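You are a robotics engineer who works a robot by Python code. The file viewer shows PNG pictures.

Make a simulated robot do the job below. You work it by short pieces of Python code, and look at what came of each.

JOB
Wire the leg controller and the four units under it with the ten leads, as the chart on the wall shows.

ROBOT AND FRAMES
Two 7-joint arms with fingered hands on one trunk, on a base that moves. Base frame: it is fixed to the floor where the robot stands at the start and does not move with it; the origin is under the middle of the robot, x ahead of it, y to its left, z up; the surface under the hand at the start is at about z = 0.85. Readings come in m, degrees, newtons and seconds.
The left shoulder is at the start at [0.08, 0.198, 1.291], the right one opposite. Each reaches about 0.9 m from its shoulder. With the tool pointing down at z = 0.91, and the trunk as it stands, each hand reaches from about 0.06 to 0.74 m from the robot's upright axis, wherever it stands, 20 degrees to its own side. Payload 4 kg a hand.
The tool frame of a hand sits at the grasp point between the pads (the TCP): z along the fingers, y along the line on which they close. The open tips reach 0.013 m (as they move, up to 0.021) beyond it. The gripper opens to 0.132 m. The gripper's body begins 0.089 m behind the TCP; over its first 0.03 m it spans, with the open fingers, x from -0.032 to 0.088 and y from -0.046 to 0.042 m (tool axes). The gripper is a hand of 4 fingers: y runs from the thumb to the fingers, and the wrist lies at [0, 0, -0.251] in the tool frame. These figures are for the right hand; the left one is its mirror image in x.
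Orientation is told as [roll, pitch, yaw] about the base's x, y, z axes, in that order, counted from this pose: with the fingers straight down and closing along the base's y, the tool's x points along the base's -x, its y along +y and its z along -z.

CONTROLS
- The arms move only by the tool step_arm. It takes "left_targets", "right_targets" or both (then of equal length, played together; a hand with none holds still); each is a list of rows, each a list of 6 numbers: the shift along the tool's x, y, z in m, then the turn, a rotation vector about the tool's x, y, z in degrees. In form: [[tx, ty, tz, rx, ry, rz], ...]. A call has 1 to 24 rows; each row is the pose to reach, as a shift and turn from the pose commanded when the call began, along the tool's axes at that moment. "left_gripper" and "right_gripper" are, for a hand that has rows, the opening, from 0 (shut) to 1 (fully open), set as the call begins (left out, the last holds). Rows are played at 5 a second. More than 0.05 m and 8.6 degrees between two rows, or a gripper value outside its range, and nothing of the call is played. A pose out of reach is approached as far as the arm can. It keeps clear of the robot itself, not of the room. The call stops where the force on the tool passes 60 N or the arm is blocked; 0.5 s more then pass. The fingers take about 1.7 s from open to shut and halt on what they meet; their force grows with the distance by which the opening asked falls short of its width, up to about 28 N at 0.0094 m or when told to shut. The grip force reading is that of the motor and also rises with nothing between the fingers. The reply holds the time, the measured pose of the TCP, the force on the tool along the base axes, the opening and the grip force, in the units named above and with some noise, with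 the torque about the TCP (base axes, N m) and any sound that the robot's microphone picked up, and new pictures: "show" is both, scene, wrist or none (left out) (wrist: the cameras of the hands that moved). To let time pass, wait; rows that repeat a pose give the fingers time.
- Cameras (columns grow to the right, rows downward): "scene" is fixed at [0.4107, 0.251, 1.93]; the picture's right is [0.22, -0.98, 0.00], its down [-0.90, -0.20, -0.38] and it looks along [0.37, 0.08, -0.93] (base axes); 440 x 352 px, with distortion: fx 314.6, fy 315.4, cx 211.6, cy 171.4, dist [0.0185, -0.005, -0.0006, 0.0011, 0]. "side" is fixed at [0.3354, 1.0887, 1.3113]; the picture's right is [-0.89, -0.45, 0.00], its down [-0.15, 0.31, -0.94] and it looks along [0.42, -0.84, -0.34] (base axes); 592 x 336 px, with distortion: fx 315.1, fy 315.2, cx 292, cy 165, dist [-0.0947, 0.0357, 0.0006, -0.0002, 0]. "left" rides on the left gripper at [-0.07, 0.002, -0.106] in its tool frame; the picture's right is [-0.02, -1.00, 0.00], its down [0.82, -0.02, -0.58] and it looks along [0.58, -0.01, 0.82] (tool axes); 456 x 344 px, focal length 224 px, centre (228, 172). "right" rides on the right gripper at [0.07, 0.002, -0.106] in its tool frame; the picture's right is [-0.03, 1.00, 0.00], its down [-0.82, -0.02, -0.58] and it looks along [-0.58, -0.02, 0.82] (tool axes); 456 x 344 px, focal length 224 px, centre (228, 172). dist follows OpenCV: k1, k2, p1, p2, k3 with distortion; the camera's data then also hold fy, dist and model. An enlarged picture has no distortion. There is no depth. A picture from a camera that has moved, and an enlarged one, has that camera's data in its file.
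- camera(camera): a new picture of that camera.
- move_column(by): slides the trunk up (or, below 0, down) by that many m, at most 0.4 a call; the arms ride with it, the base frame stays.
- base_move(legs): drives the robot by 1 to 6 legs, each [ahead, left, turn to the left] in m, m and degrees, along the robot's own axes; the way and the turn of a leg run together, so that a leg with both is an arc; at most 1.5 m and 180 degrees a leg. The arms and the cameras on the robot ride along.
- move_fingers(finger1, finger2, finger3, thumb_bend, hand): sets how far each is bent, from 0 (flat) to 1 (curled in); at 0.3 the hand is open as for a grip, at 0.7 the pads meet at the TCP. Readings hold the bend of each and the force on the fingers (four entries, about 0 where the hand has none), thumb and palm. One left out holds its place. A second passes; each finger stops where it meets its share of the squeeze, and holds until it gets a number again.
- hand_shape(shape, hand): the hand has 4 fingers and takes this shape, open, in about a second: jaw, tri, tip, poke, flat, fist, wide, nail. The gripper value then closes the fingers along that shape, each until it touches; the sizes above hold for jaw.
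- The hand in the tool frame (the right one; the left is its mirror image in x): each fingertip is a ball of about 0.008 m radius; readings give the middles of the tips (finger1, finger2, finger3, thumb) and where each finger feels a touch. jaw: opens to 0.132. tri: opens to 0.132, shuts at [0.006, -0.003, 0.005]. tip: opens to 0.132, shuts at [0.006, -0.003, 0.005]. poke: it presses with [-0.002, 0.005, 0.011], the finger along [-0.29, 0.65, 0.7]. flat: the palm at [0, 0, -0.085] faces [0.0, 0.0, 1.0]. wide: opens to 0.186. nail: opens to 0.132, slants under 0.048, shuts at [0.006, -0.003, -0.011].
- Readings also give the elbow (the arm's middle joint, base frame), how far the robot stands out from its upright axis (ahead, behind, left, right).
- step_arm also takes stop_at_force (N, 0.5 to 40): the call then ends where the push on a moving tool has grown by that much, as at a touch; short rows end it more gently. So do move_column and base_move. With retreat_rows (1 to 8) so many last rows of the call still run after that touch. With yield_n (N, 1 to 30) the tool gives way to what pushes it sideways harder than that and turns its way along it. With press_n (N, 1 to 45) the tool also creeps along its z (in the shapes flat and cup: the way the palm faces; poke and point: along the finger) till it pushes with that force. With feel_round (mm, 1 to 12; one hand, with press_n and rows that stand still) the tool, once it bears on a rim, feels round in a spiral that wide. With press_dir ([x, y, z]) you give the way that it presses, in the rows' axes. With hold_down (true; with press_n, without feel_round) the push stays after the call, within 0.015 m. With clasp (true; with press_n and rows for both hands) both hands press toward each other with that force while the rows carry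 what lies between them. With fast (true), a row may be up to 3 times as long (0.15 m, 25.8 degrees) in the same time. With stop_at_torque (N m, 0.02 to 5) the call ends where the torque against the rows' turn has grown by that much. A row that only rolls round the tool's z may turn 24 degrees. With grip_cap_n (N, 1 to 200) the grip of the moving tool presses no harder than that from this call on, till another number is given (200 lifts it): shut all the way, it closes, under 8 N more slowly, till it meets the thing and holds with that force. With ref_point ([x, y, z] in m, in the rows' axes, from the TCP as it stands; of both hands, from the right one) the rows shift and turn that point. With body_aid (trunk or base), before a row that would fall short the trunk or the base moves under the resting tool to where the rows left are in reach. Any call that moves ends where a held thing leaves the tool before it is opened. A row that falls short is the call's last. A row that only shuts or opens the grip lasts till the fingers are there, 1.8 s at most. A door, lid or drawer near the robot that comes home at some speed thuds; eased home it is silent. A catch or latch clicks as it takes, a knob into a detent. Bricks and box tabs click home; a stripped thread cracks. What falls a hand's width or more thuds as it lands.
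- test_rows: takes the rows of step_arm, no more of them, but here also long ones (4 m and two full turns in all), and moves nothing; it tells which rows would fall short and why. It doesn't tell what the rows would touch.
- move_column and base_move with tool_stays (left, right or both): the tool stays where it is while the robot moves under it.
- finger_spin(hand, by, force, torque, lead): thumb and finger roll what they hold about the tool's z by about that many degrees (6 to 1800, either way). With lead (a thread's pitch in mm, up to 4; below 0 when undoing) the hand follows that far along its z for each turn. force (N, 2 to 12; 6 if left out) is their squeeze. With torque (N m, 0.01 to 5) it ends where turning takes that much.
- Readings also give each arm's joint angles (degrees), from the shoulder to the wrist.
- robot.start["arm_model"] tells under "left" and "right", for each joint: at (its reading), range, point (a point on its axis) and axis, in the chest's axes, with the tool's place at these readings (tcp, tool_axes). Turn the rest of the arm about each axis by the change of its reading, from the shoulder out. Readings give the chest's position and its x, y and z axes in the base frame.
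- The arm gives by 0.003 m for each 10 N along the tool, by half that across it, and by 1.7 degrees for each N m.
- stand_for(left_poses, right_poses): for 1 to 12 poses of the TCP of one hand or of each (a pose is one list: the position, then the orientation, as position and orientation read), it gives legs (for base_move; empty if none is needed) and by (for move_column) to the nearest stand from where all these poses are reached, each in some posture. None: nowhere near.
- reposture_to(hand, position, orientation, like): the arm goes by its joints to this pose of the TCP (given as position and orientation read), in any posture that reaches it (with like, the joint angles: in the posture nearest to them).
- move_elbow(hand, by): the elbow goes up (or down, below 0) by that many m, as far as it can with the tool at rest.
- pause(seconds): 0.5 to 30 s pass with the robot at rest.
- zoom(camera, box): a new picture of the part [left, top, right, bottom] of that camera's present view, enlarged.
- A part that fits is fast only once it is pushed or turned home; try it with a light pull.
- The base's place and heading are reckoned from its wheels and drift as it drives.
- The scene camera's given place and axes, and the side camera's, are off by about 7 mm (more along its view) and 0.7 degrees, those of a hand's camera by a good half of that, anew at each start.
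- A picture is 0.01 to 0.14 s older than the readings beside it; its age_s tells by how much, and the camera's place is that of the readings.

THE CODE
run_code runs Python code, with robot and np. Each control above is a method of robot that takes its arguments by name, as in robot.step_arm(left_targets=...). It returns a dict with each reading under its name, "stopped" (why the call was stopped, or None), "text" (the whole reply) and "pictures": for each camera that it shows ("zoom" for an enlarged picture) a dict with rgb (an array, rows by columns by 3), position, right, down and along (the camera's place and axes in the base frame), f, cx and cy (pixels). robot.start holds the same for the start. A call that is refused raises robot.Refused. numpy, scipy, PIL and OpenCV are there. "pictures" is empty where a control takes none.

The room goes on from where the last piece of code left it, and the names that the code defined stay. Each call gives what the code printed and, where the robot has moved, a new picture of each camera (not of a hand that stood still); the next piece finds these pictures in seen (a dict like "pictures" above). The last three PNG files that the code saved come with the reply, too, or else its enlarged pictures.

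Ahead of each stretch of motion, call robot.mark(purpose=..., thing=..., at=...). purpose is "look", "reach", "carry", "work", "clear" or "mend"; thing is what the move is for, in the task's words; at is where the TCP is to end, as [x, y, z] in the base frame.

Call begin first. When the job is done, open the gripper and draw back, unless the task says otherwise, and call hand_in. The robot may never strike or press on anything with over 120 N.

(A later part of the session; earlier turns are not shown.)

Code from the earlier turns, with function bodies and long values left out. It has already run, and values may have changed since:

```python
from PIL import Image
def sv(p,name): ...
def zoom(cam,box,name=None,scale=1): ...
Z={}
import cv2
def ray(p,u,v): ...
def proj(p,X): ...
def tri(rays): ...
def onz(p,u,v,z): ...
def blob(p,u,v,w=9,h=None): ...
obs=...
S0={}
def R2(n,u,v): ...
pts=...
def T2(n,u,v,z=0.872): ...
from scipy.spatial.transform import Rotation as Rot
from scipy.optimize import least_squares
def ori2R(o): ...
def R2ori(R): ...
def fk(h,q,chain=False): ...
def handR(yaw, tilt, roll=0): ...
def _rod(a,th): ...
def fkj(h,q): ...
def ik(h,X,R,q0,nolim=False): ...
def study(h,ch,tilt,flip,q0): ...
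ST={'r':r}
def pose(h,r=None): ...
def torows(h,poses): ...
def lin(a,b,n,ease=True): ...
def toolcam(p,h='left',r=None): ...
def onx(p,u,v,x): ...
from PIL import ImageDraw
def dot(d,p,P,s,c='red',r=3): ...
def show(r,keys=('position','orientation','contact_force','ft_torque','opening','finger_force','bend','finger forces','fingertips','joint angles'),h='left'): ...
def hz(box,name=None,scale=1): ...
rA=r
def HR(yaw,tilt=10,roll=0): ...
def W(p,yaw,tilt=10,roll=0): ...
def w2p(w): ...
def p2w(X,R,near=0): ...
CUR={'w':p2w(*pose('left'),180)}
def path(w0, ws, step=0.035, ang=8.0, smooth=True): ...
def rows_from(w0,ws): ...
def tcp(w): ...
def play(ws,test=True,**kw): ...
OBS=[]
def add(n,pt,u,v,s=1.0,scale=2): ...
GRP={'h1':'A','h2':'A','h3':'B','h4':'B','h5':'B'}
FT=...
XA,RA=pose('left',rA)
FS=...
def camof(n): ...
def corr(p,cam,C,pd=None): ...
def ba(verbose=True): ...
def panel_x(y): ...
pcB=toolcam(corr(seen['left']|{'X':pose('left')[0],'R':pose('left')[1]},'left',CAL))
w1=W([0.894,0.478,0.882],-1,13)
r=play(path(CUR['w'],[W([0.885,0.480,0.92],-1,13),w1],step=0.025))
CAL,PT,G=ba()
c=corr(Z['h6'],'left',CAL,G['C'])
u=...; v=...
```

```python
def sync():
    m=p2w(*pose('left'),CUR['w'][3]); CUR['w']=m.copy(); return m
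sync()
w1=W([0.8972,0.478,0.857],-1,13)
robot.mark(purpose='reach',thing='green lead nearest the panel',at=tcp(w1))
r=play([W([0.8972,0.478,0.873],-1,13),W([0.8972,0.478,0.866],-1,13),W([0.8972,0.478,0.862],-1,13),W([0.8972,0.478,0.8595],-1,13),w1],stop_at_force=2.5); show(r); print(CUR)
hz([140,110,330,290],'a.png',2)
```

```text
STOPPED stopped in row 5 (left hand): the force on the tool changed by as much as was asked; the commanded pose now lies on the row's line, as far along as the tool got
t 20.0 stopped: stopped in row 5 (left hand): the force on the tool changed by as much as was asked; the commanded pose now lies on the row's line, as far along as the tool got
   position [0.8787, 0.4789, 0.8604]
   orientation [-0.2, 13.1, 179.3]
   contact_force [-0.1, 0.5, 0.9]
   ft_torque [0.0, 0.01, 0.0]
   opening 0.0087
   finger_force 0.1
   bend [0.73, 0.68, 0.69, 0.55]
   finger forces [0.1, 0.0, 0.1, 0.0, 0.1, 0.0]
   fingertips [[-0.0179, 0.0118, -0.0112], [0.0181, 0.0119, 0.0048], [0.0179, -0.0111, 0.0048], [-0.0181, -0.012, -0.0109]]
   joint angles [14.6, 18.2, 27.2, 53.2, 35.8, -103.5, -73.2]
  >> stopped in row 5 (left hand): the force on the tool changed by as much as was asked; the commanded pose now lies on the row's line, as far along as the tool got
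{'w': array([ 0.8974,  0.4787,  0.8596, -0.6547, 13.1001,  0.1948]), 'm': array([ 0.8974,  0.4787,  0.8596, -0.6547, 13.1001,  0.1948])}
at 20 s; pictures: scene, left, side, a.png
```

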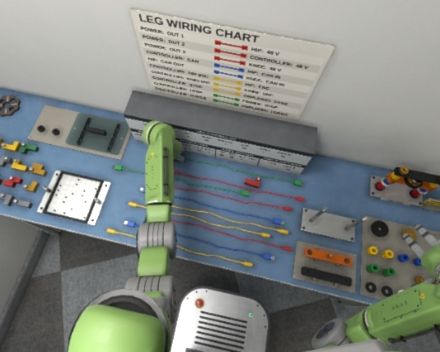

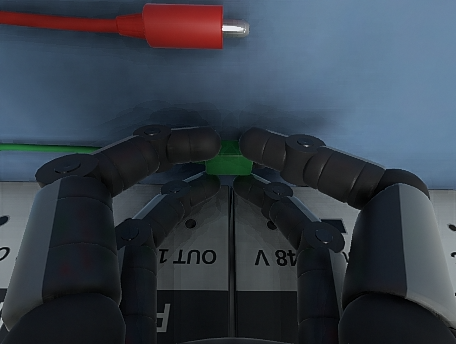

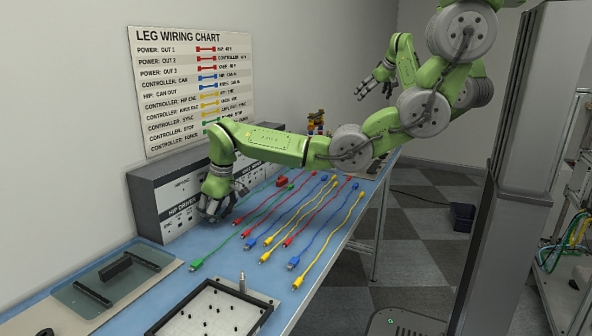

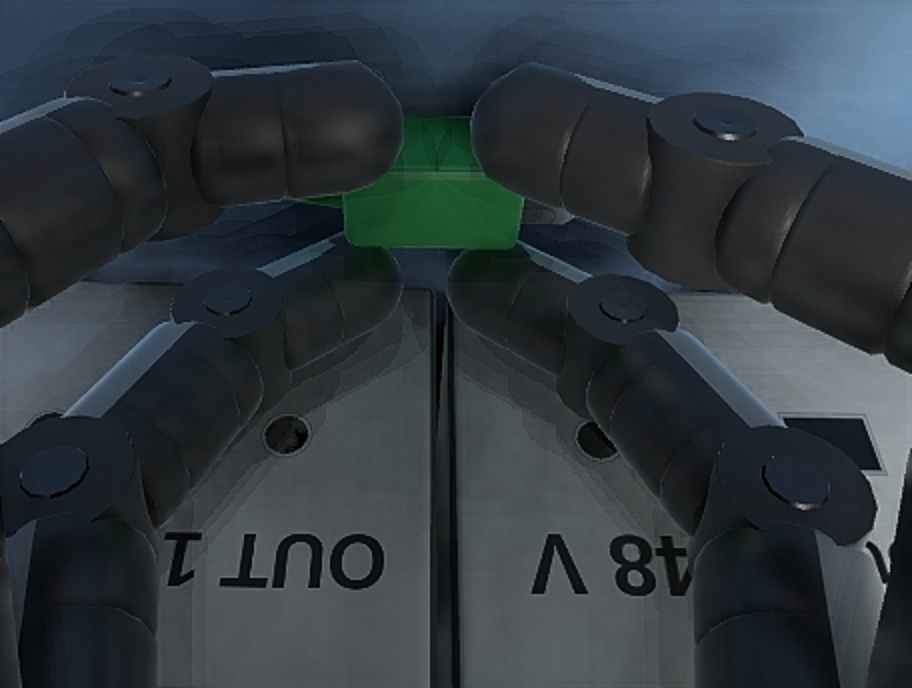

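```python
w1=W([0.8625,0.4755,0.8602],-12,13)
robot.mark(purpose='work',thing='green lead: draw its plug clear of the panel',at=tcp(w1))
r=play(path(CUR['w'],[W([0.892,0.4785,0.8602],-1,13),w1],step=0.008,smooth=False),stop_at_force=8); show(r); print(CUR)
hz([130,80,330,230],'a.png',2)
u,v=proj(corr(seen['side'],'side',CAL),w1[:3]); zoom('side',[u-50,v-35,u+49,v+21],'b.png',2)
```

```text
t 21.8 stopped: None
   position [0.8432, 0.4796, 0.8635]
   orientation [0.1, 13.3, 168.0]
   contact_force [0.0, 0.0, 0.9]
   ft_torque [-0.01, 0.0, -0.01]
   opening 0.0087
   finger_force 0.5
   bend [0.73, 0.68, 0.68, 0.55]
   finger forces [0.6, 0.1, 0.1, 0.0, 0.1, 0.1]
   fingertips [[-0.0179, 0.0118, -0.0112], [0.0179, 0.0107, 0.0061], [0.0184, -0.0123, 0.0062], [-0.0181, -0.012, -0.0109]]
   joint angles [17.3, 10.5, 31.3, 59.9, 41.9, -109.5, -83.8]
{'w': array([  0.8625,   0.4755,   0.8602, -12.    ,  13.    ,   0.    ]), 'm': array([  0.8615,   0.4757,   0.8628, -12.023 ,  13.3   ,  -0.0973])}
at 22 s; pictures: scene, left, side, a.png, b.png
```

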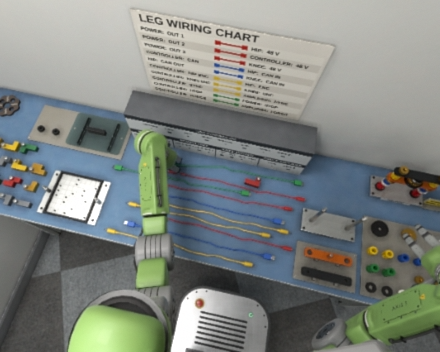

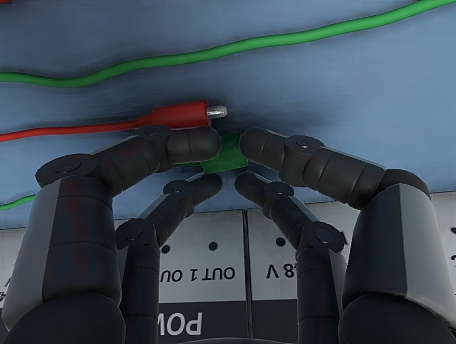

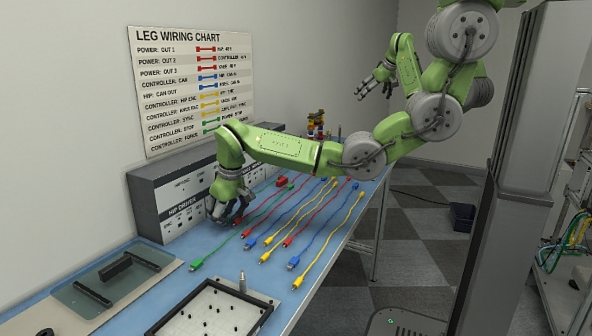

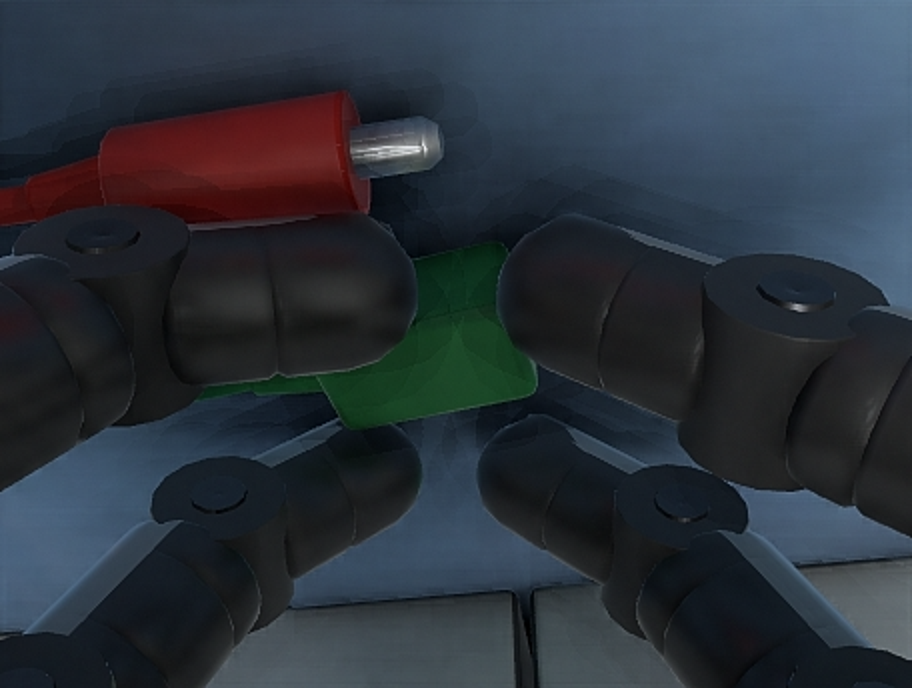

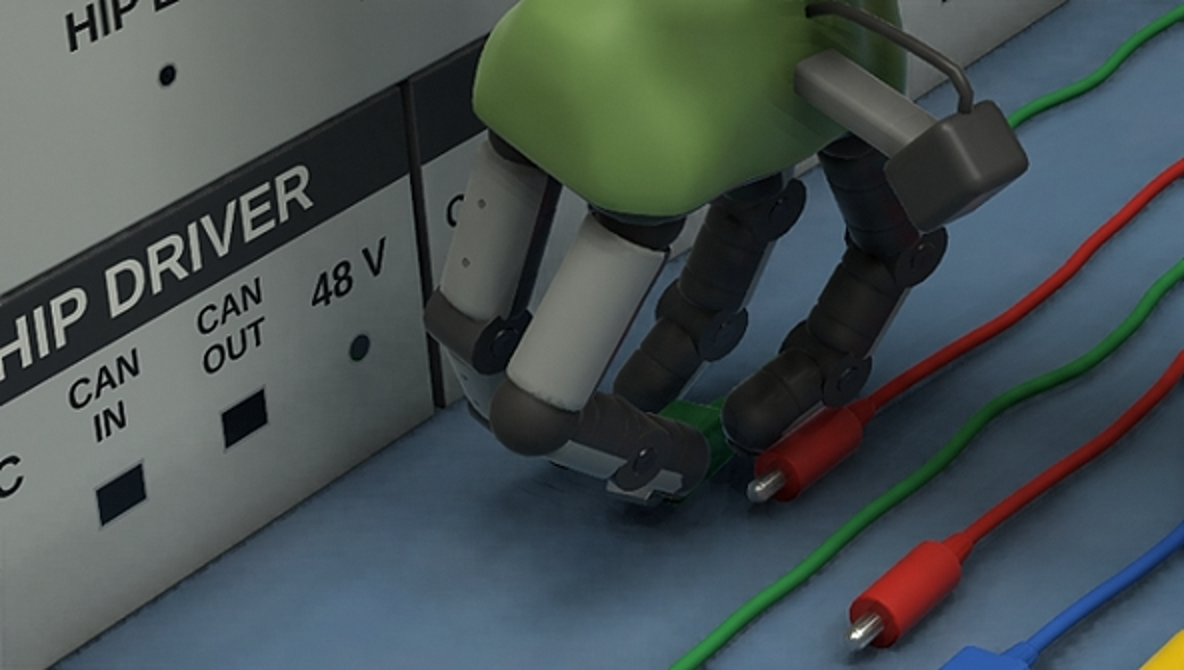

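```python
def lc(p): return corr(p,'left',CAL)
p=hz([130,80,330,230]); c=lc(p)
for n,(u,v,z) in {'rear far top':(345,430,0.862),'front far top':(538,392,0.862),'front near bottom':(505,243,0.851),'R1 tip':(445,140,0.857)}.items(): print(n,onz(c,u/2-.25,v/2-.25,z))
sync()
w1=W([0.842,0.452,0.888],88,10)
robot.mark(purpose='reach',thing='green lead, left plug',at=tcp(w1))
r=play(path(CUR['w'],[W([0.866,0.476,0.885],-12,13),W([0.84,0.465,0.895],30,11),w1],step=0.02))
r=robot.move_fingers(finger2=0.615,finger3=0.615,hand='left'); ST['r']=r; show(r); print(CUR)
hz([130,100,330,250],'a.png',2)
u,v=proj(corr(seen['side'],'side',CAL),w1[:3]); zoom('side',[u-50,v-25,u+49,v+31],'b.png',2)
```

```text
rear far top [0.8514 0.4648 0.862 ]
front far top [0.8486 0.4902 0.862 ]
front near bottom [0.8336 0.4885 0.851 ]
R1 tip [0.8143 0.4848 0.857 ]
t 26.1 stopped: None
   position [0.8405, 0.4335, 0.889]
   orientation [0.0, 10.2, -92.1]
   contact_force [-0.8, 0.1, 0.0]
   ft_torque [0.0, -0.04, -0.01]
   opening 0.0088
   finger_force 0.0
   bend [0.73, 0.61, 0.61, 0.92]
   finger forces [0.0, 0.0, 0.0, 0.0, 0.1, 0.0]
   fingertips [[-0.0179, 0.0118, -0.0112], [0.0174, 0.022, 0.0047], [0.018, -0.0228, 0.0046], [-0.0181, -0.012, -0.0109]]
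   joint angles [4.2, 13.3, 44.5, 41.1, 30.9, -120.4, 32.9]
{'w': array([ 0.842,  0.452,  0.888, 88.   , 10.   ,  0.   ]), 'm': array([ 0.841 ,  0.4523,  0.8874, 88.1179, 10.3   ,  0.0984])}
at 26 s; pictures: scene, left, side, a.png, b.png
```

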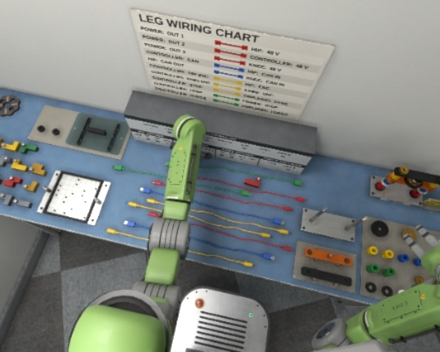

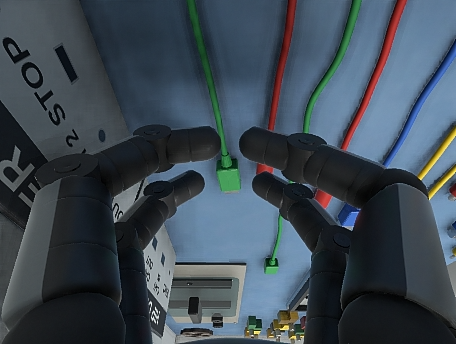

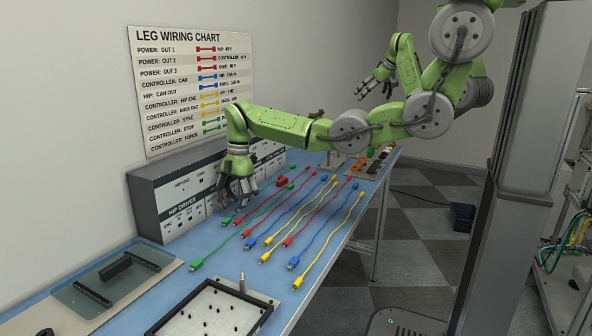

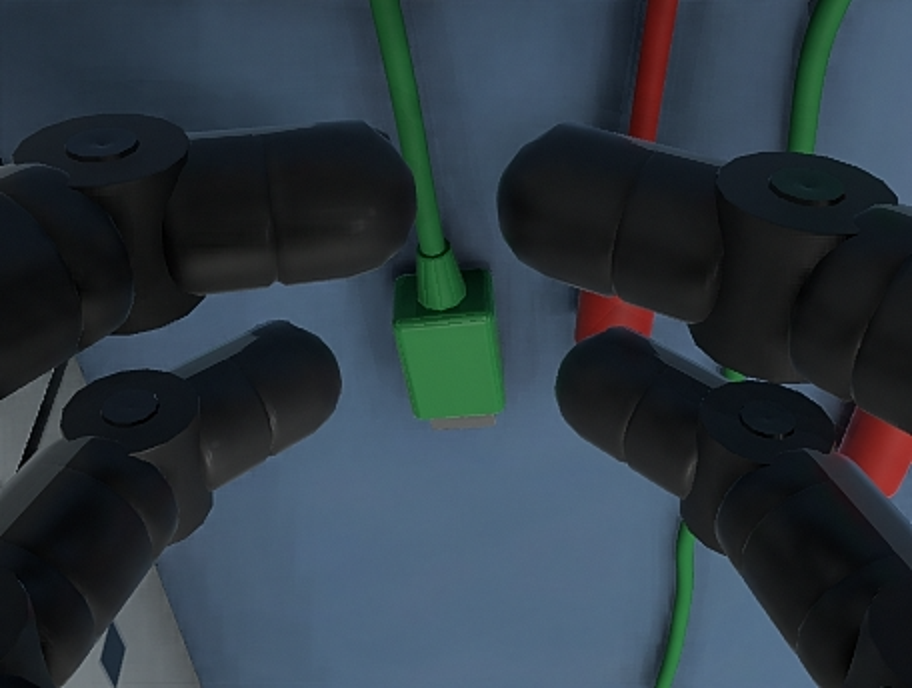

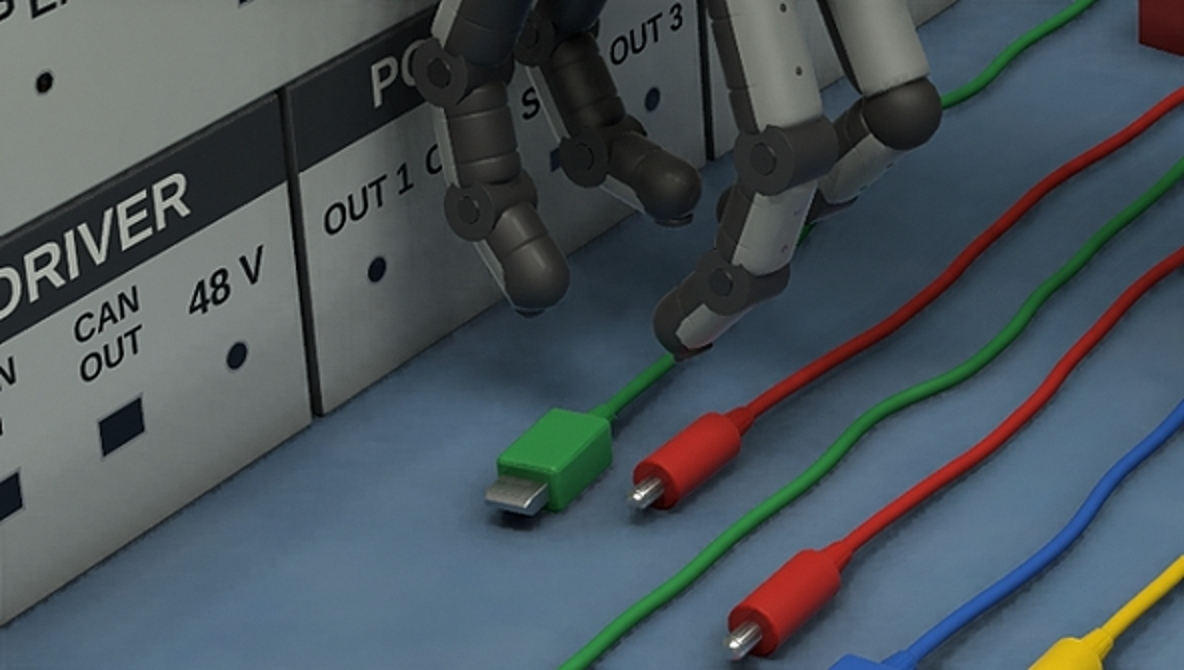

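```python
from scipy.spatial import ConvexHull
from scipy.ndimage import map_coordinates, gaussian_filter
# plug frame: origin = middle of the body's front face, x toward the nose, z up
DIM={'G':dict(L=.026,W=.019,H=.012,nl=.009,nw=.014,nh=.0045,box=True),'B':dict(L=.026,W=.018,H=.014,nl=.012,nw=.012,nh=.008,box=True),
     'R':dict(L=.026,W=.013,H=.013,nl=.009,nw=.0055,nh=.0055,box=False),'Y':dict(L=.026,W=.014,H=.014,nl=.014,nw=.0035,nh=.0035,box=False)}
_dirs=np.array([[a,b,c] for a in(0,.5,1) for b in(0,.5,1) for c in(0,.5,1) if a+b+c>0],float);_dirs/=np.linalg.norm(_dirs,axis=1)[:,None]
def body_pts(D):
    L,Wd,H=D['L'],D['W'],D['H']
    if D['box']:
        e=0.0013
        return np.concatenate([np.array([-L/2,0,0])+np.array([sx,sy,sz])*(np.array([L/2-e,Wd/2-e,H/2-e])+e*_dirs) for sx in(-1,1) for sy in(-1,1) for sz in(-1,1)])
    a=np.linspace(0,2*np.pi,32,endpoint=False);e=0.0006
    return np.concatenate([np.c_[np.full(32,x),r_*np.cos(a),r_*np.sin(a)] for x,r_ in((0,Wd/2-e),(-e,Wd/2),(-L+e,Wd/2),(-L,Wd/2-e))])
def nose_pts(D):
    if D['box']: return np.array([[x,sy*D['nw']/2,sz*D['nh']/2] for x in(0,D['nl']-.001) for sy in(-1,1) for sz in(-1,1)]+[[D['nl'],sy*(D['nw']/2-.0008),sz*(D['nh']/2-.0008)] for sy in(-1,1) for sz in(-1,1)])
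    a=np.linspace(0,2*np.pi,16,endpoint=False)
    return np.concatenate([np.c_[np.full(16,x),r_*np.cos(a),r_*np.sin(a)] for x,r_ in((0,D['nw']/2),(D['nl']-.001,D['nw']/2),(D['nl'],D['nw']/2-.0008))])
def projN(p,X):
    d=X-p['position'];z=d@p['along'];return np.c_[p['cx']+p['f']*(d@p['right'])/z,p['cy']+p['f']*(d@p['down'])/z]
def score(rgb,col):
    f=gaussian_filter(rgb.astype(float),(0.6,0.6,0));r_,g,b=f[...,0],f[...,1],f[...,2];s=r_+g+b+25
    if col=='G': return (g-np.maximum(r_,b*1.0))/s/0.20
    if col=='R': return (r_-np.maximum(g,b))/s/0.35
    if col=='Y': return ((r_+g)/2-b)/s/0.30
    if col=='B': return ((b-(r_*0.3+g*0.7))/s-0.09)/0.17
def PP(v):  # v=[x,y,z,yaw,pitch(up),roll] -> position, rotation
    return np.array(v[:3]),Rot.from_euler('ZYX',[v[3],-v[4],v[5]],degrees=True).as_matrix()
def hull(uv):
    h=ConvexHull(uv);return h.vertices
def edges(c,col,D,v,rng,off=(0,0),occ=None):
    X,R=PP(v);B=body_pts(D);uv=projN(c,X+B@R.T)+off;h=hull(uv);sc=c.setdefault('_s'+col,score(c['rgb'],col));cen=uv.mean(0);out=[]
    per=sum(np.linalg.norm(uv[a]-uv[b]) for a,b in zip(h,np.roll(h,-1)));ds=per/110;acc=0
    t=np.arange(-rng,rng+.01,0.25)
    for a,b in zip(h,np.roll(h,-1)):
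        e=uv[b]-uv[a];l=np.linalg.norm(e)
        if l<1e-6: continue
        n=np.array([e[1],-e[0]])/l
        if n@(uv[a]-cen)<0:n=-n
        while acc<l:
            s=acc/l;acc+=ds;q=uv[a]+s*e
            if not(rng<q[0]<sc.shape[1]-rng-1 and rng<q[1]<sc.shape[0]-rng-1):continue
            if occ is not None and occ[int(q[1]),int(q[0])]: continue
            pr=map_coordinates(sc,[q[1]+t*n[1],q[0]+t*n[0]],order=1)
            hi,lo=np.percentile(pr[:len(t)//3],70),np.percentile(pr[-len(t)//3:],30)
            if hi<0.55 or lo>0.45 or hi-lo<0.4:continue
            th=(hi+lo)/2;k=np.where((pr[:-1]>=th)&(pr[1:]<th))[0]
            if len(k)==0:continue
            k=k[np.argmin(np.abs(t[k]))];tt=t[k]+0.25*(pr[k]-th)/(pr[k]-pr[k+1])
            out.append((a,b,s,n[0],n[1],*(q+tt*n)))
        acc-=l
    return np.array(out).reshape(-1,7)
def fitplug(cams,col,v0,sig,freedim=False,offs=0.0,occs=None,rngs=(0.004,0.0025,0.0012,0.0008,0.0008)):
    D=dict(DIM[col]);v0=np.array(v0,float);sig=np.array(sig,float);nc=len(cams);x=np.r_[v0,D['L'],D['W'],D['H'],np.zeros(2*nc)]
    offs=np.broadcast_to(offs,nc)
    sg=np.r_[sig,[0.003 if freedim else 1e-6]*3,np.repeat(np.maximum(offs,1e-4),2)];x0=x.copy()
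    def Dx(x): d=dict(D);d['L'],d['W'],d['H']=x[6:9];return d
    for rm in rngs:
        E=[edges(c,col,Dx(x),x[:6],max(3,rm*c['f']/np.linalg.norm(x[:3]-c['position'])),x[9+2*i:11+2*i],None if occs is None else occs[i]) for i,c in enumerate(cams)]
        def f(y):
            xx=x0+y*sg;X,R=PP(xx[:6]);B=X+body_pts(Dx(xx))@R.T;res=[y*1.0]
            for i,(c,e) in enumerate(zip(cams,E)):
                if len(e)==0:continue
                uv=projN(c,B)+xx[9+2*i:11+2*i];q=uv[e[:,0].astype(int)]*(1-e[:,2:3])+uv[e[:,1].astype(int)]*e[:,2:3]
                res.append(((q-e[:,5:7])*e[:,3:5]).sum(1)/1.0)
            return np.concatenate(res)
        s=least_squares(f,(x-x0)/sg,loss='soft_l1',f_scale=0.7 if rm<0.002 else 3);x=x0+s.x*sg
    return x,[len(e) for e in E],float(np.median(np.abs(s.fun[len(x):]))) if len(s.fun)>len(x) else 9
def overlay(c,col,v,off=(0,0),s=2,D=None,extra=()):
    D=D or DIM[col];im=Image.fromarray(c['rgb']).resize((c['rgb'].shape[1]*s,c['rgb'].shape[0]*s),Image.BICUBIC);d=ImageDraw.Draw(im);X,R=PP(v)
    for B,k in((body_pts(D),'white'),(nose_pts(D),'magenta')):
        uv=(projN(c,X+B@R.T)+off+.5)*s-.5;h=hull(uv);d.line([tuple(uv[i]) for i in list(h)+[h[0]]],fill=k)
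    for P_,k in extra:
        u,v_=(projN(c,np.array([P_]))[0]+off+.5)*s-.5;d.line([u-6,v_,u+6,v_],fill=k);d.line([u,v_-6,u,v_+6],fill=k)
    return im
def cz(n): return corr(Z[n],camof(n),CAL,G.get(GRP.get(n)))
ims=[]
for col,v0,ns in [('G',[0.7835,0.672,0.856,90,0,0],['h1','q1','p1']),('B',[0.721,0.545,0.857,90,0,0],['h1','q1','p1']),('R',[0.757,0.5155,0.857,90,0,0],['h1','q1','p1','h5']),('Y',[0.662,0.578,0.857,90,0,0],['h2','q1','p2'])]:
    cs=[cz(n) for n in ns];x,ne,me=fitplug(cs,col,v0,[.003,.003,.003,4,2,2],True,0.7);print(col,x,ne,me)
    D=dict(DIM[col]);D['L'],D['W'],D['H']=x[6:9]
    for i in (0,1):
        im=overlay(cs[i],col,x[:6],x[9+2*i:11+2*i],4,D);u,v=projN(cs[i],x[None,:3])[0]*4;ims.append(im.crop((int(u-140),int(v-190),int(u+260),int(v+130))))
def sheet(ims,name,cols=4):
    w=max(i.width for i in ims);h=max(i.height for i in ims);n=len(ims);S=Image.new('RGB',(w*min(cols,n),h*((n+cols-1)//cols)))
    for k,i in enumerate(ims):S.paste(i,(w*(k%cols),h*(k//cols)))
    S.save(name)
sheet(ims,'a.png')
```

```text
G [ 0.7839  0.6727  0.857  90.3556 -0.2701 -1.6894  0.0253  0.0166  0.012   0.2842  0.2803 -0.0619  0.2464 -0.1029 -0.7239] [90, 85, 100] 0.100682593704914
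B [ 0.7214  0.5455  0.8571 89.1479 -0.514  -1.9048  0.0249  0.017   0.0121  1.2585  0.1161  0.1171  0.3886 -0.436  -0.4904] [99, 79, 99] 0.1664636240889039
R [ 0.7572  0.5152  0.8568 90.6618 -0.6099 -0.9345  0.0258  0.0125  0.013   1.1351  0.1546 -0.3202  0.3795 -0.9463 -0.197  -0.2122 -0.0251] [95, 92, 100, 49] 0.09496759848822588
Y [ 0.662   0.5792  0.8571 89.3367  0.0754  0.058   0.0262  0.0128  0.014   1.151   0.1183  0.0837  0.3381 -0.6553 -0.6841] [99, 96, 100] 0.08417762660160417
at 26 s; pictures: a.png
```

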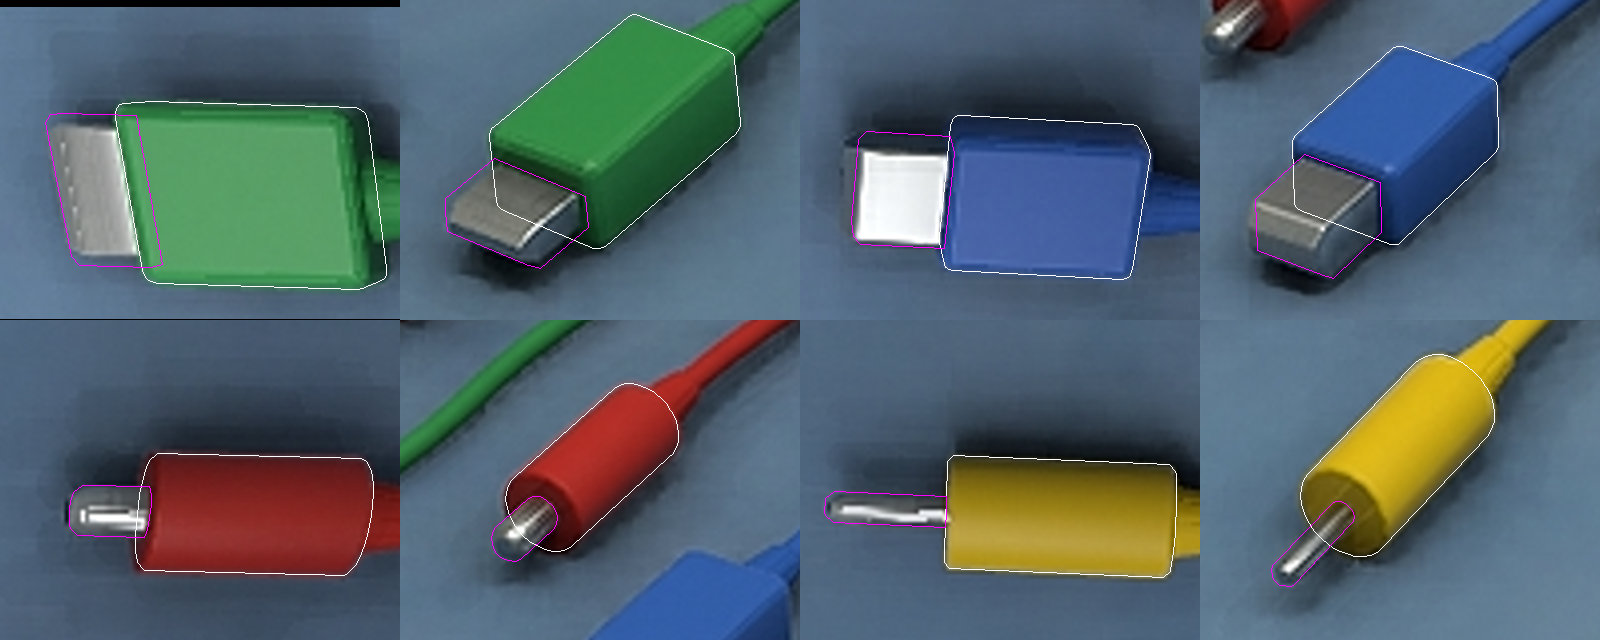

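```python
DIM={'G':dict(L=.0251,W=.0166,H=.012,nl=.009,nw=.012,nh=.0045,box=True),'B':dict(L=.025,W=.0168,H=.012,nl=.013,nw=.012,nh=.0085,box=True),
     'R':dict(L=.0255,W=.0125,H=.0125,nl=.0095,nw=.0055,nh=.0055,box=False),'Y':dict(L=.0257,W=.0126,H=.0126,nl=.014,nw=.0035,nh=.0035,box=False)}
def fullcam(cam):
    p=robot.camera(camera=cam)['pictures'][cam]
    if cam=='left': p['X'],p['R']=pose('left')
    return corr(p,cam,CAL)
def look(cam,P_,half=0.035):
    # enlarged, corrected picture round a point
    f=fullcam(cam) if cam=='left' else corr(robot.start['pictures'][cam],cam,CAL)
    u,v=proj(f,P_);H_,W_=f['rgb'].shape[:2];dep=(np.asarray(P_)-f['position'])@f['along']
    hh=max(half*f['f']/dep,H_/12);hw=hh*W_/H_
    u=np.clip(u,hw,W_-hw);v=np.clip(v,hh,H_-hh)
    p=zoom(cam,[u-hw,v-hh,u+hw,v+hh])
    if cam=='left': p['X'],p['R']=pose('left')
    return corr(p,cam,CAL)
def fingermask(c,grow=0.0008):
    X,R=pose('left');m=np.zeros(c['rgb'].shape[:2],np.uint8)
    for t in ST['r']['left_fingertips']:
        t=np.array(t);sgn=np.sign(t[1]);e=t+np.array([0,sgn*0.017,-0.015 if t[2]>-0.003 else -0.007])
        for s in np.linspace(0,1,8):
            P_=X+R@(t+(e-t)*s);uv=projN(c,P_[None])[0];rad=(0.008+grow)*c['f']/((P_-c['position'])@c['along'])
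            cv2.circle(m,(int(round(uv[0])),int(round(uv[1]))),int(rad),1,-1)
    return m>0
def mid(v,col): X,R=PP(v);return X-R[:,0]*DIM[col]['L']/2
def table_fit(col,v0,side=True,name='a.png',zsig=0.0007):
    cs=[look('left',mid(v0,col),0.028)]+([look('side',mid(v0,col),0.03)] if side else [])
    x,ne,me=fitplug(cs,col,v0,[.006,.006,zsig,10,1.5,1.5],False,[0.01,1.5][:len(cs)],occs=[fingermask(cs[0])]+[None]*side,rngs=(0.006,0.004,0.0025,0.0012,0.0008,0.0008))
    print('plug',x[:6],'edges',ne,'res',round(me,2),'offs',x[11:])
    sheet([overlay(c,col,x[:6],x[9+2*i:11+2*i],1) for i,c in enumerate(cs)],name)
    return x[:6]
v=table_fit('G',[0.841,0.489,0.857,95,0,0])
```

```text
plug [ 0.8376  0.489   0.8573 96.202   1.0382 -1.4276] edges [101, 82] res 0.34 offs [-2.72    0.3849]
at 26 s; pictures: a.png
```

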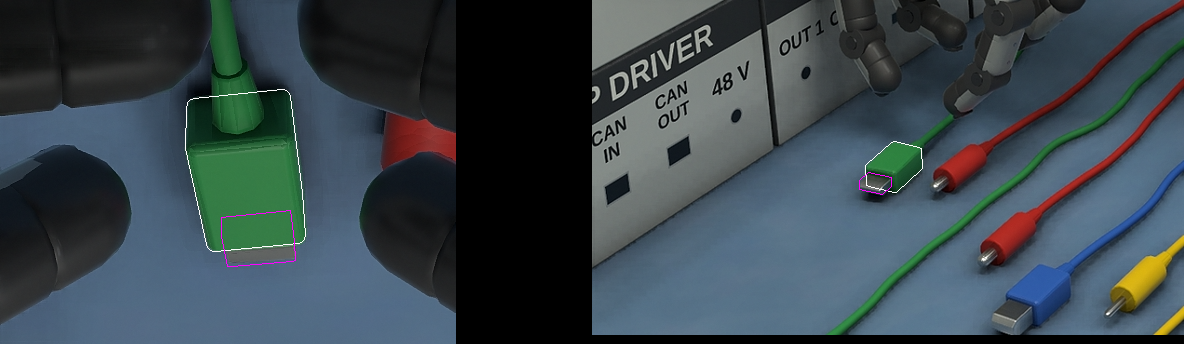

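```python
TZ=0.8590
def grasp_w(v,col,back=0.018,z=TZ+0.0008,tilt=10):
    a=np.radians(v[3]);return W([v[0]-back*np.cos(a),v[1]-back*np.sin(a),z],v[3],tilt)
def fingers(b,b3=None):
    r=robot.move_fingers(finger2=b,finger3=b if b3 is None else b3,hand='left');ST['r']=r;return r
sync(); wg=grasp_w(v,'G'); print(wg)
robot.mark(purpose='reach',thing='green lead, left plug',at=tcp(wg))
fingers(0.635)
P=path(CUR['w'],[W([0.843,0.438,0.868],88),W([0.843,0.440,0.8605],88),W([0.8415,0.455,0.8605],91),wg],step=0.007)
r=play(P,stop_at_force=4); show(r); print(CUR)
v=table_fit('G',v)
```

```text
[ 0.8395  0.4711  0.8598 96.202  10.      0.    ]
t 29.9 stopped: None
   position [0.84, 0.4535, 0.8626]
   orientation [-0.2, 10.1, -83.8]
   contact_force [0.9, -0.7, 2.2]
   ft_torque [0.02, 0.03, 0.02]
   opening 0.0093
   finger_force 1.5
   bend [0.73, 0.63, 0.63, 0.55]
   finger forces [0.0, 1.1, 1.5, 0.0, 0.1, 0.1]
   fingertips [[-0.0179, 0.0118, -0.0112], [0.018, 0.0198, 0.0044], [0.018, -0.0191, 0.0046], [-0.0181, -0.012, -0.0109]]
   joint angles [6.5, 17.2, 39.1, 38.2, 28.5, -115.7, 36.9]
{'w': array([ 0.8395,  0.4711,  0.8598, 96.202 , 10.    ,  0.    ]), 'm': array([ 0.838 ,  0.472 ,  0.8608, 96.2351, 10.1001,  0.1969])}
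plug [ 0.8389  0.4879  0.857  96.6159  1.2897 -0.7979] edges [97, 80] res 0.32 offs [-2.1705  1.1599]
at 30 s; pictures: scene, left, side, a.png
```

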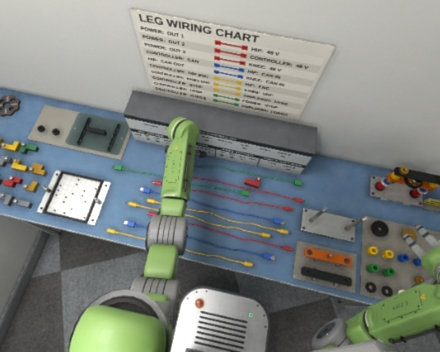

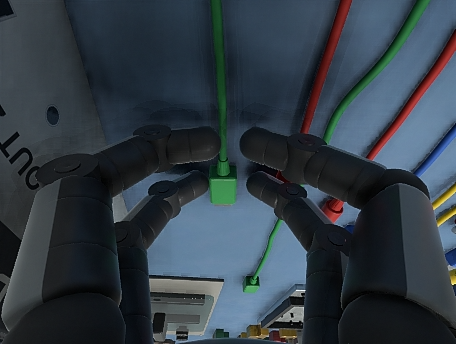

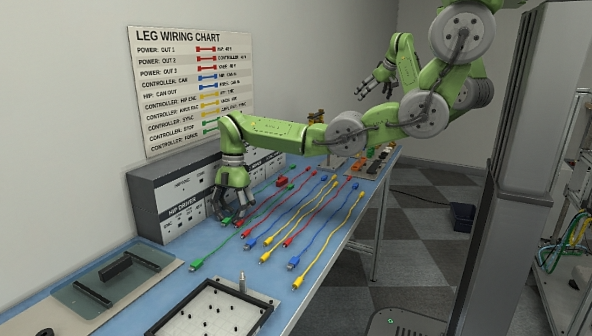

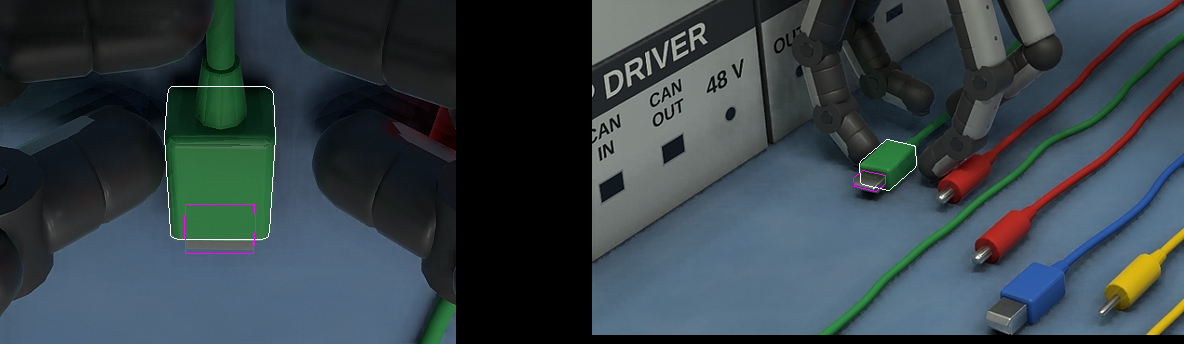

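```python
def nudge(wt,n=1,**kw):
    # move by the difference between the wanted and the measured pose
    m=p2w(*pose('left'),wt[3]); CUR['w']=m.copy()
    return play([m+(wt-m)*(k+1)/n for k in range(n)],test=False,**kw)
wg=grasp_w(v,'G',0.0185,z=0.8611); print(wg)
r=nudge(wg); print(CUR['m'])
r=fingers(0.72); show(r)
def inhand(v):
    X,R=pose('left');Xp,Rp=PP(v);w=p2w(X,R,v[3]);Rh=Rot.from_euler('z',w[3],degrees=True).as_matrix()
    return Rh.T@(Xp-w[:3]),v[3]-w[3]
v=table_fit('G',v); print(inhand(v))
```

```text
[ 0.8411  0.4696  0.8611 96.6159 10.      0.    ]
STOPPED stopped in row 1 (left hand): the held thing left the tool; the commanded pose is now the measured one
[ 0.8412  0.4697  0.8615 96.5     9.9     0.    ]
t 32.4 stopped: None
   position [0.8439, 0.4502, 0.863]
   orientation [0.1, 10.0, -83.5]
   contact_force [0.1, 0.6, 1.9]
   ft_torque [0.05, 0.03, 0.0]
   opening 0.0088
   finger_force 6.7
   bend [0.73, 0.66, 0.66, 0.55]
   finger forces [0.1, 6.8, 7.1, 0.0, 0.0, 0.1]
   fingertips [[-0.0179, 0.0118, -0.0112], [0.0177, 0.0149, 0.0058], [0.0179, -0.0131, 0.0055], [-0.0181, -0.012, -0.0109]]
   joint angles [6.1, 17.7, 39.0, 37.8, 28.5, -115.6, 37.6]
plug [ 0.8387  0.4895  0.8576 96.5272  1.4993 -0.768 ] edges [64, 64] res 0.31 offs [-0.348   0.4033]
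(array([ 0.021 ,  0.0007, -0.0036]), np.float64(0.044609318312126334))
at 32 s; pictures: scene, left, side, a.png
```

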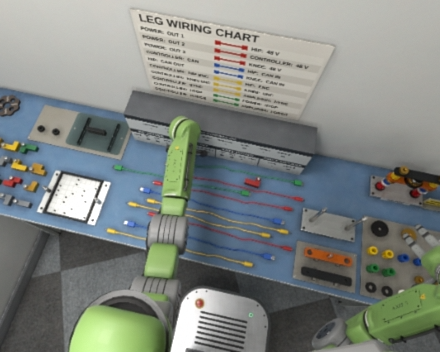

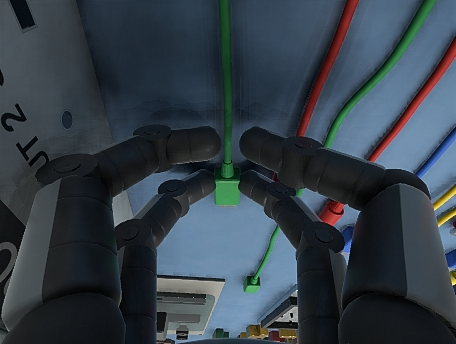

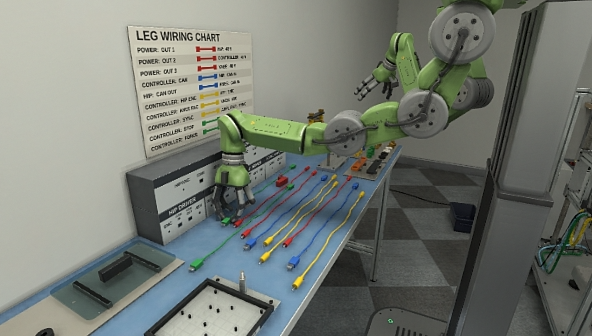

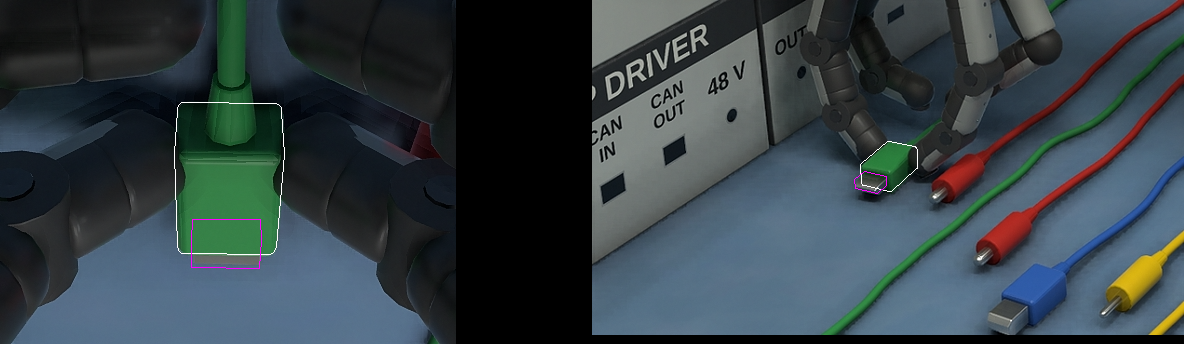

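```python
def set_inhand(v):
    X,R=pose('left');Xp,Rp=PP(v);CUR['ih']=(R.T@(Xp-X),R.T@Rp)
def plug_now():
    X,R=pose('left');p_,r_=CUR['ih'];y,p,ro=Rot.from_matrix(R@r_).as_euler('ZYX',degrees=True);return np.r_[X+R@p_,y,-p,ro]
set_inhand(v); sync()
robot.mark(purpose='carry',thing='green lead to AMPLIFIER: FORCE',at=[0.855,0.05,0.886])
w0=CUR['w'].copy()
P=path(w0,[w0+[0,0,0.03,0,0,0],W([0.838,0.42,0.96],75),W([0.842,0.30,0.99],40)],step=0.028)
r=play(P); show(r)
v=plug_now(); print(v)
cs=[look('left',mid(v,'G'),0.028),look('side',mid(v,'G'),0.03)]
sheet([overlay(c,'G',v,s=1) for c in cs],'a.png')
zoom('side',[190,120,370,240],'b.png',2)
```

```text
t 35.4 stopped: None
   position [0.8285, 0.2912, 0.9919]
   orientation [0.1, 10.2, -139.9]
   contact_force [0.1, 0.1, 0.1]
   ft_torque [-0.03, 0.02, 0.02]
   opening 0.0089
   finger_force 6.6
   bend [0.73, 0.65, 0.66, 0.55]
   finger forces [0.0, 6.5, 6.5, 0.1, 0.1, 0.0]
   fingertips [[-0.0179, 0.0118, -0.0112], [0.0177, 0.0149, 0.0058], [0.0179, -0.0131, 0.0055], [-0.0181, -0.012, -0.0109]]
   joint angles [-10.8, 3.8, 61.6, 50.6, 46.1, -140.4, 11.5]
[ 0.8584  0.3173  0.9867 40.1272  1.6993 -0.7681]
at 36 s; pictures: scene, left, side, a.png, b.png
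```

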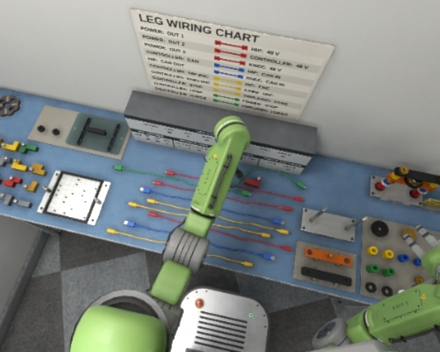

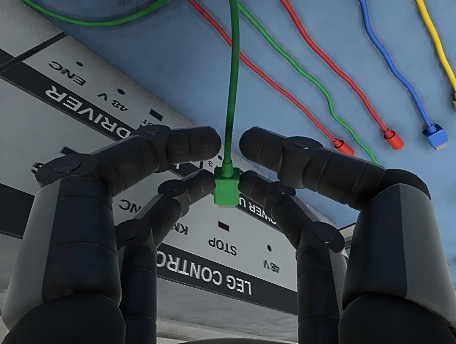

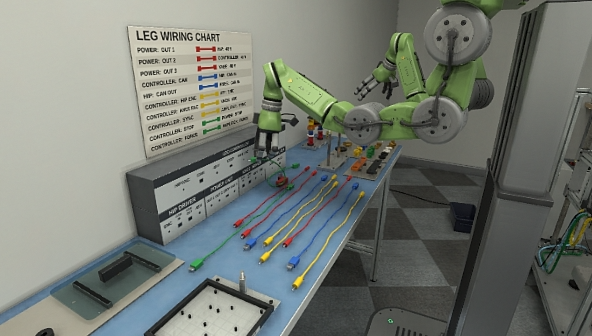

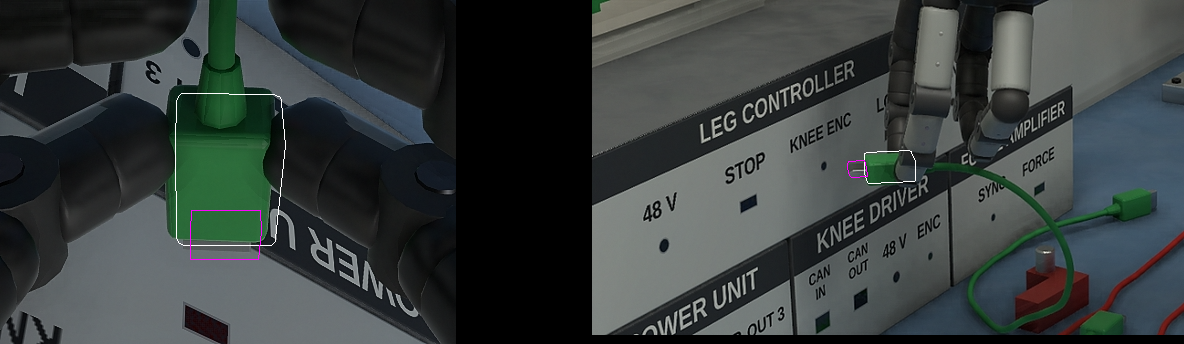

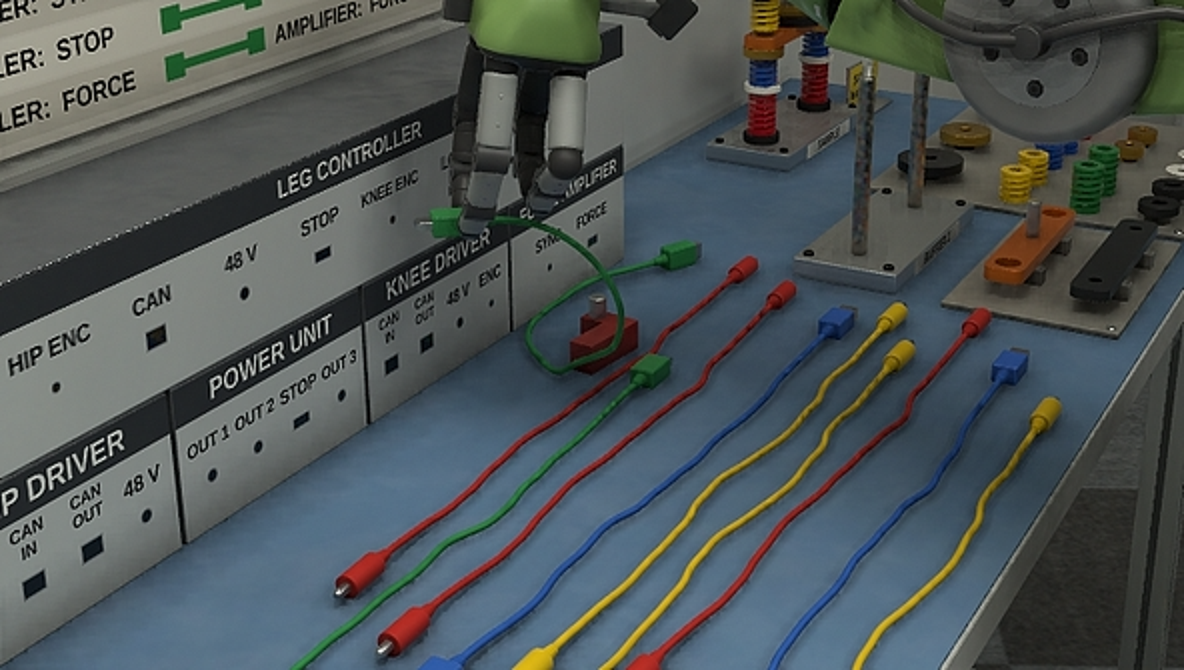

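```python
PYAW=-np.degrees(np.arctan((PT['H_ENC'][0]-PT['A_FORCE'][0])/(PT['H_ENC'][1]-PT['A_FORCE'][1]))); NRM=np.array([np.cos(np.radians(PYAW)),np.sin(np.radians(PYAW)),0]); LAT=np.array([-NRM[1],NRM[0],0])
def hand_for(vp,near=0):
    Xp,Rp=PP(vp);p_,r_=CUR['ih'];R=Rp@r_.T;return p2w(Xp-R@p_,R,near)
def pre_pose(sock,col,gap,roll=0): return np.r_[PT[sock]-NRM*(DIM[col]['nl']+gap),PYAW,0,roll]
cs=[look('left',mid(v,'G'),0.028),look('side',mid(v,'G'),0.03)]
x,ne,me=fitplug(cs,'G',v,[.002,.002,.002,3,3,3],False,[0.01,2.0],occs=[fingermask(c) for c in cs]); print(x,ne,me)
set_inhand(x[:6])
wt=hand_for(pre_pose('A_FORCE','G',0.010)); print(wt)
sync(); robot.mark(purpose='carry',thing='green lead to AMPLIFIER: FORCE',at=tcp(wt))
P=path(CUR['w'],[W([0.848,0.14,1.0],12),wt+[-0.008,0,0.05,0,0,0],wt],step=0.028)
r=play(P); show(r); print(CUR['m'])
v=plug_now(); print(v)
cs=[look('left',v[:3],0.028),look('side',v[:3],0.03)]
sheet([overlay(c,'G',v,s=2,extra=[(PT['A_FORCE'],'yellow')]) for c in cs],'a.png')
zoom('side',[230,130,350,210],'b.png',2)
```

```text
[ 0.8593  0.3163  0.9855 40.1725  3.1389  0.9452  0.0251  0.0166  0.012  -0.      0.      1.0717 -0.3651] [63, 56] 0.22097907467786368
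[ 0.8626  0.0527  0.8869 -0.9838  7.0625 -1.0484]
t 38.6 stopped: None
   position [0.8466, 0.0527, 0.8901]
   orientation [1.2, 6.9, 179.5]
   contact_force [0.3, 0.8, 0.3]
   ft_torque [-0.03, 0.0, 0.02]
   opening 0.0089
   finger_force 6.0
   bend [0.73, 0.65, 0.66, 0.55]
   finger forces [0.1, 6.5, 6.6, 0.0, 0.0, 0.0]
   fingertips [[-0.0179, 0.0118, -0.0112], [0.0177, 0.0149, 0.0058], [0.0179, -0.0131, 0.0055], [-0.0181, -0.012, -0.0109]]
   joint angles [-31.4, 32.9, 26.9, 35.5, 31.9, -107.5, -25.5]
[ 0.8651  0.0524  0.8873 -0.6442  6.9015 -1.1913]
[ 0.8858  0.0515  0.8815 -0.5628 -0.1612 -0.1426]
at 39 s; pictures: scene, left, side, b.png
```

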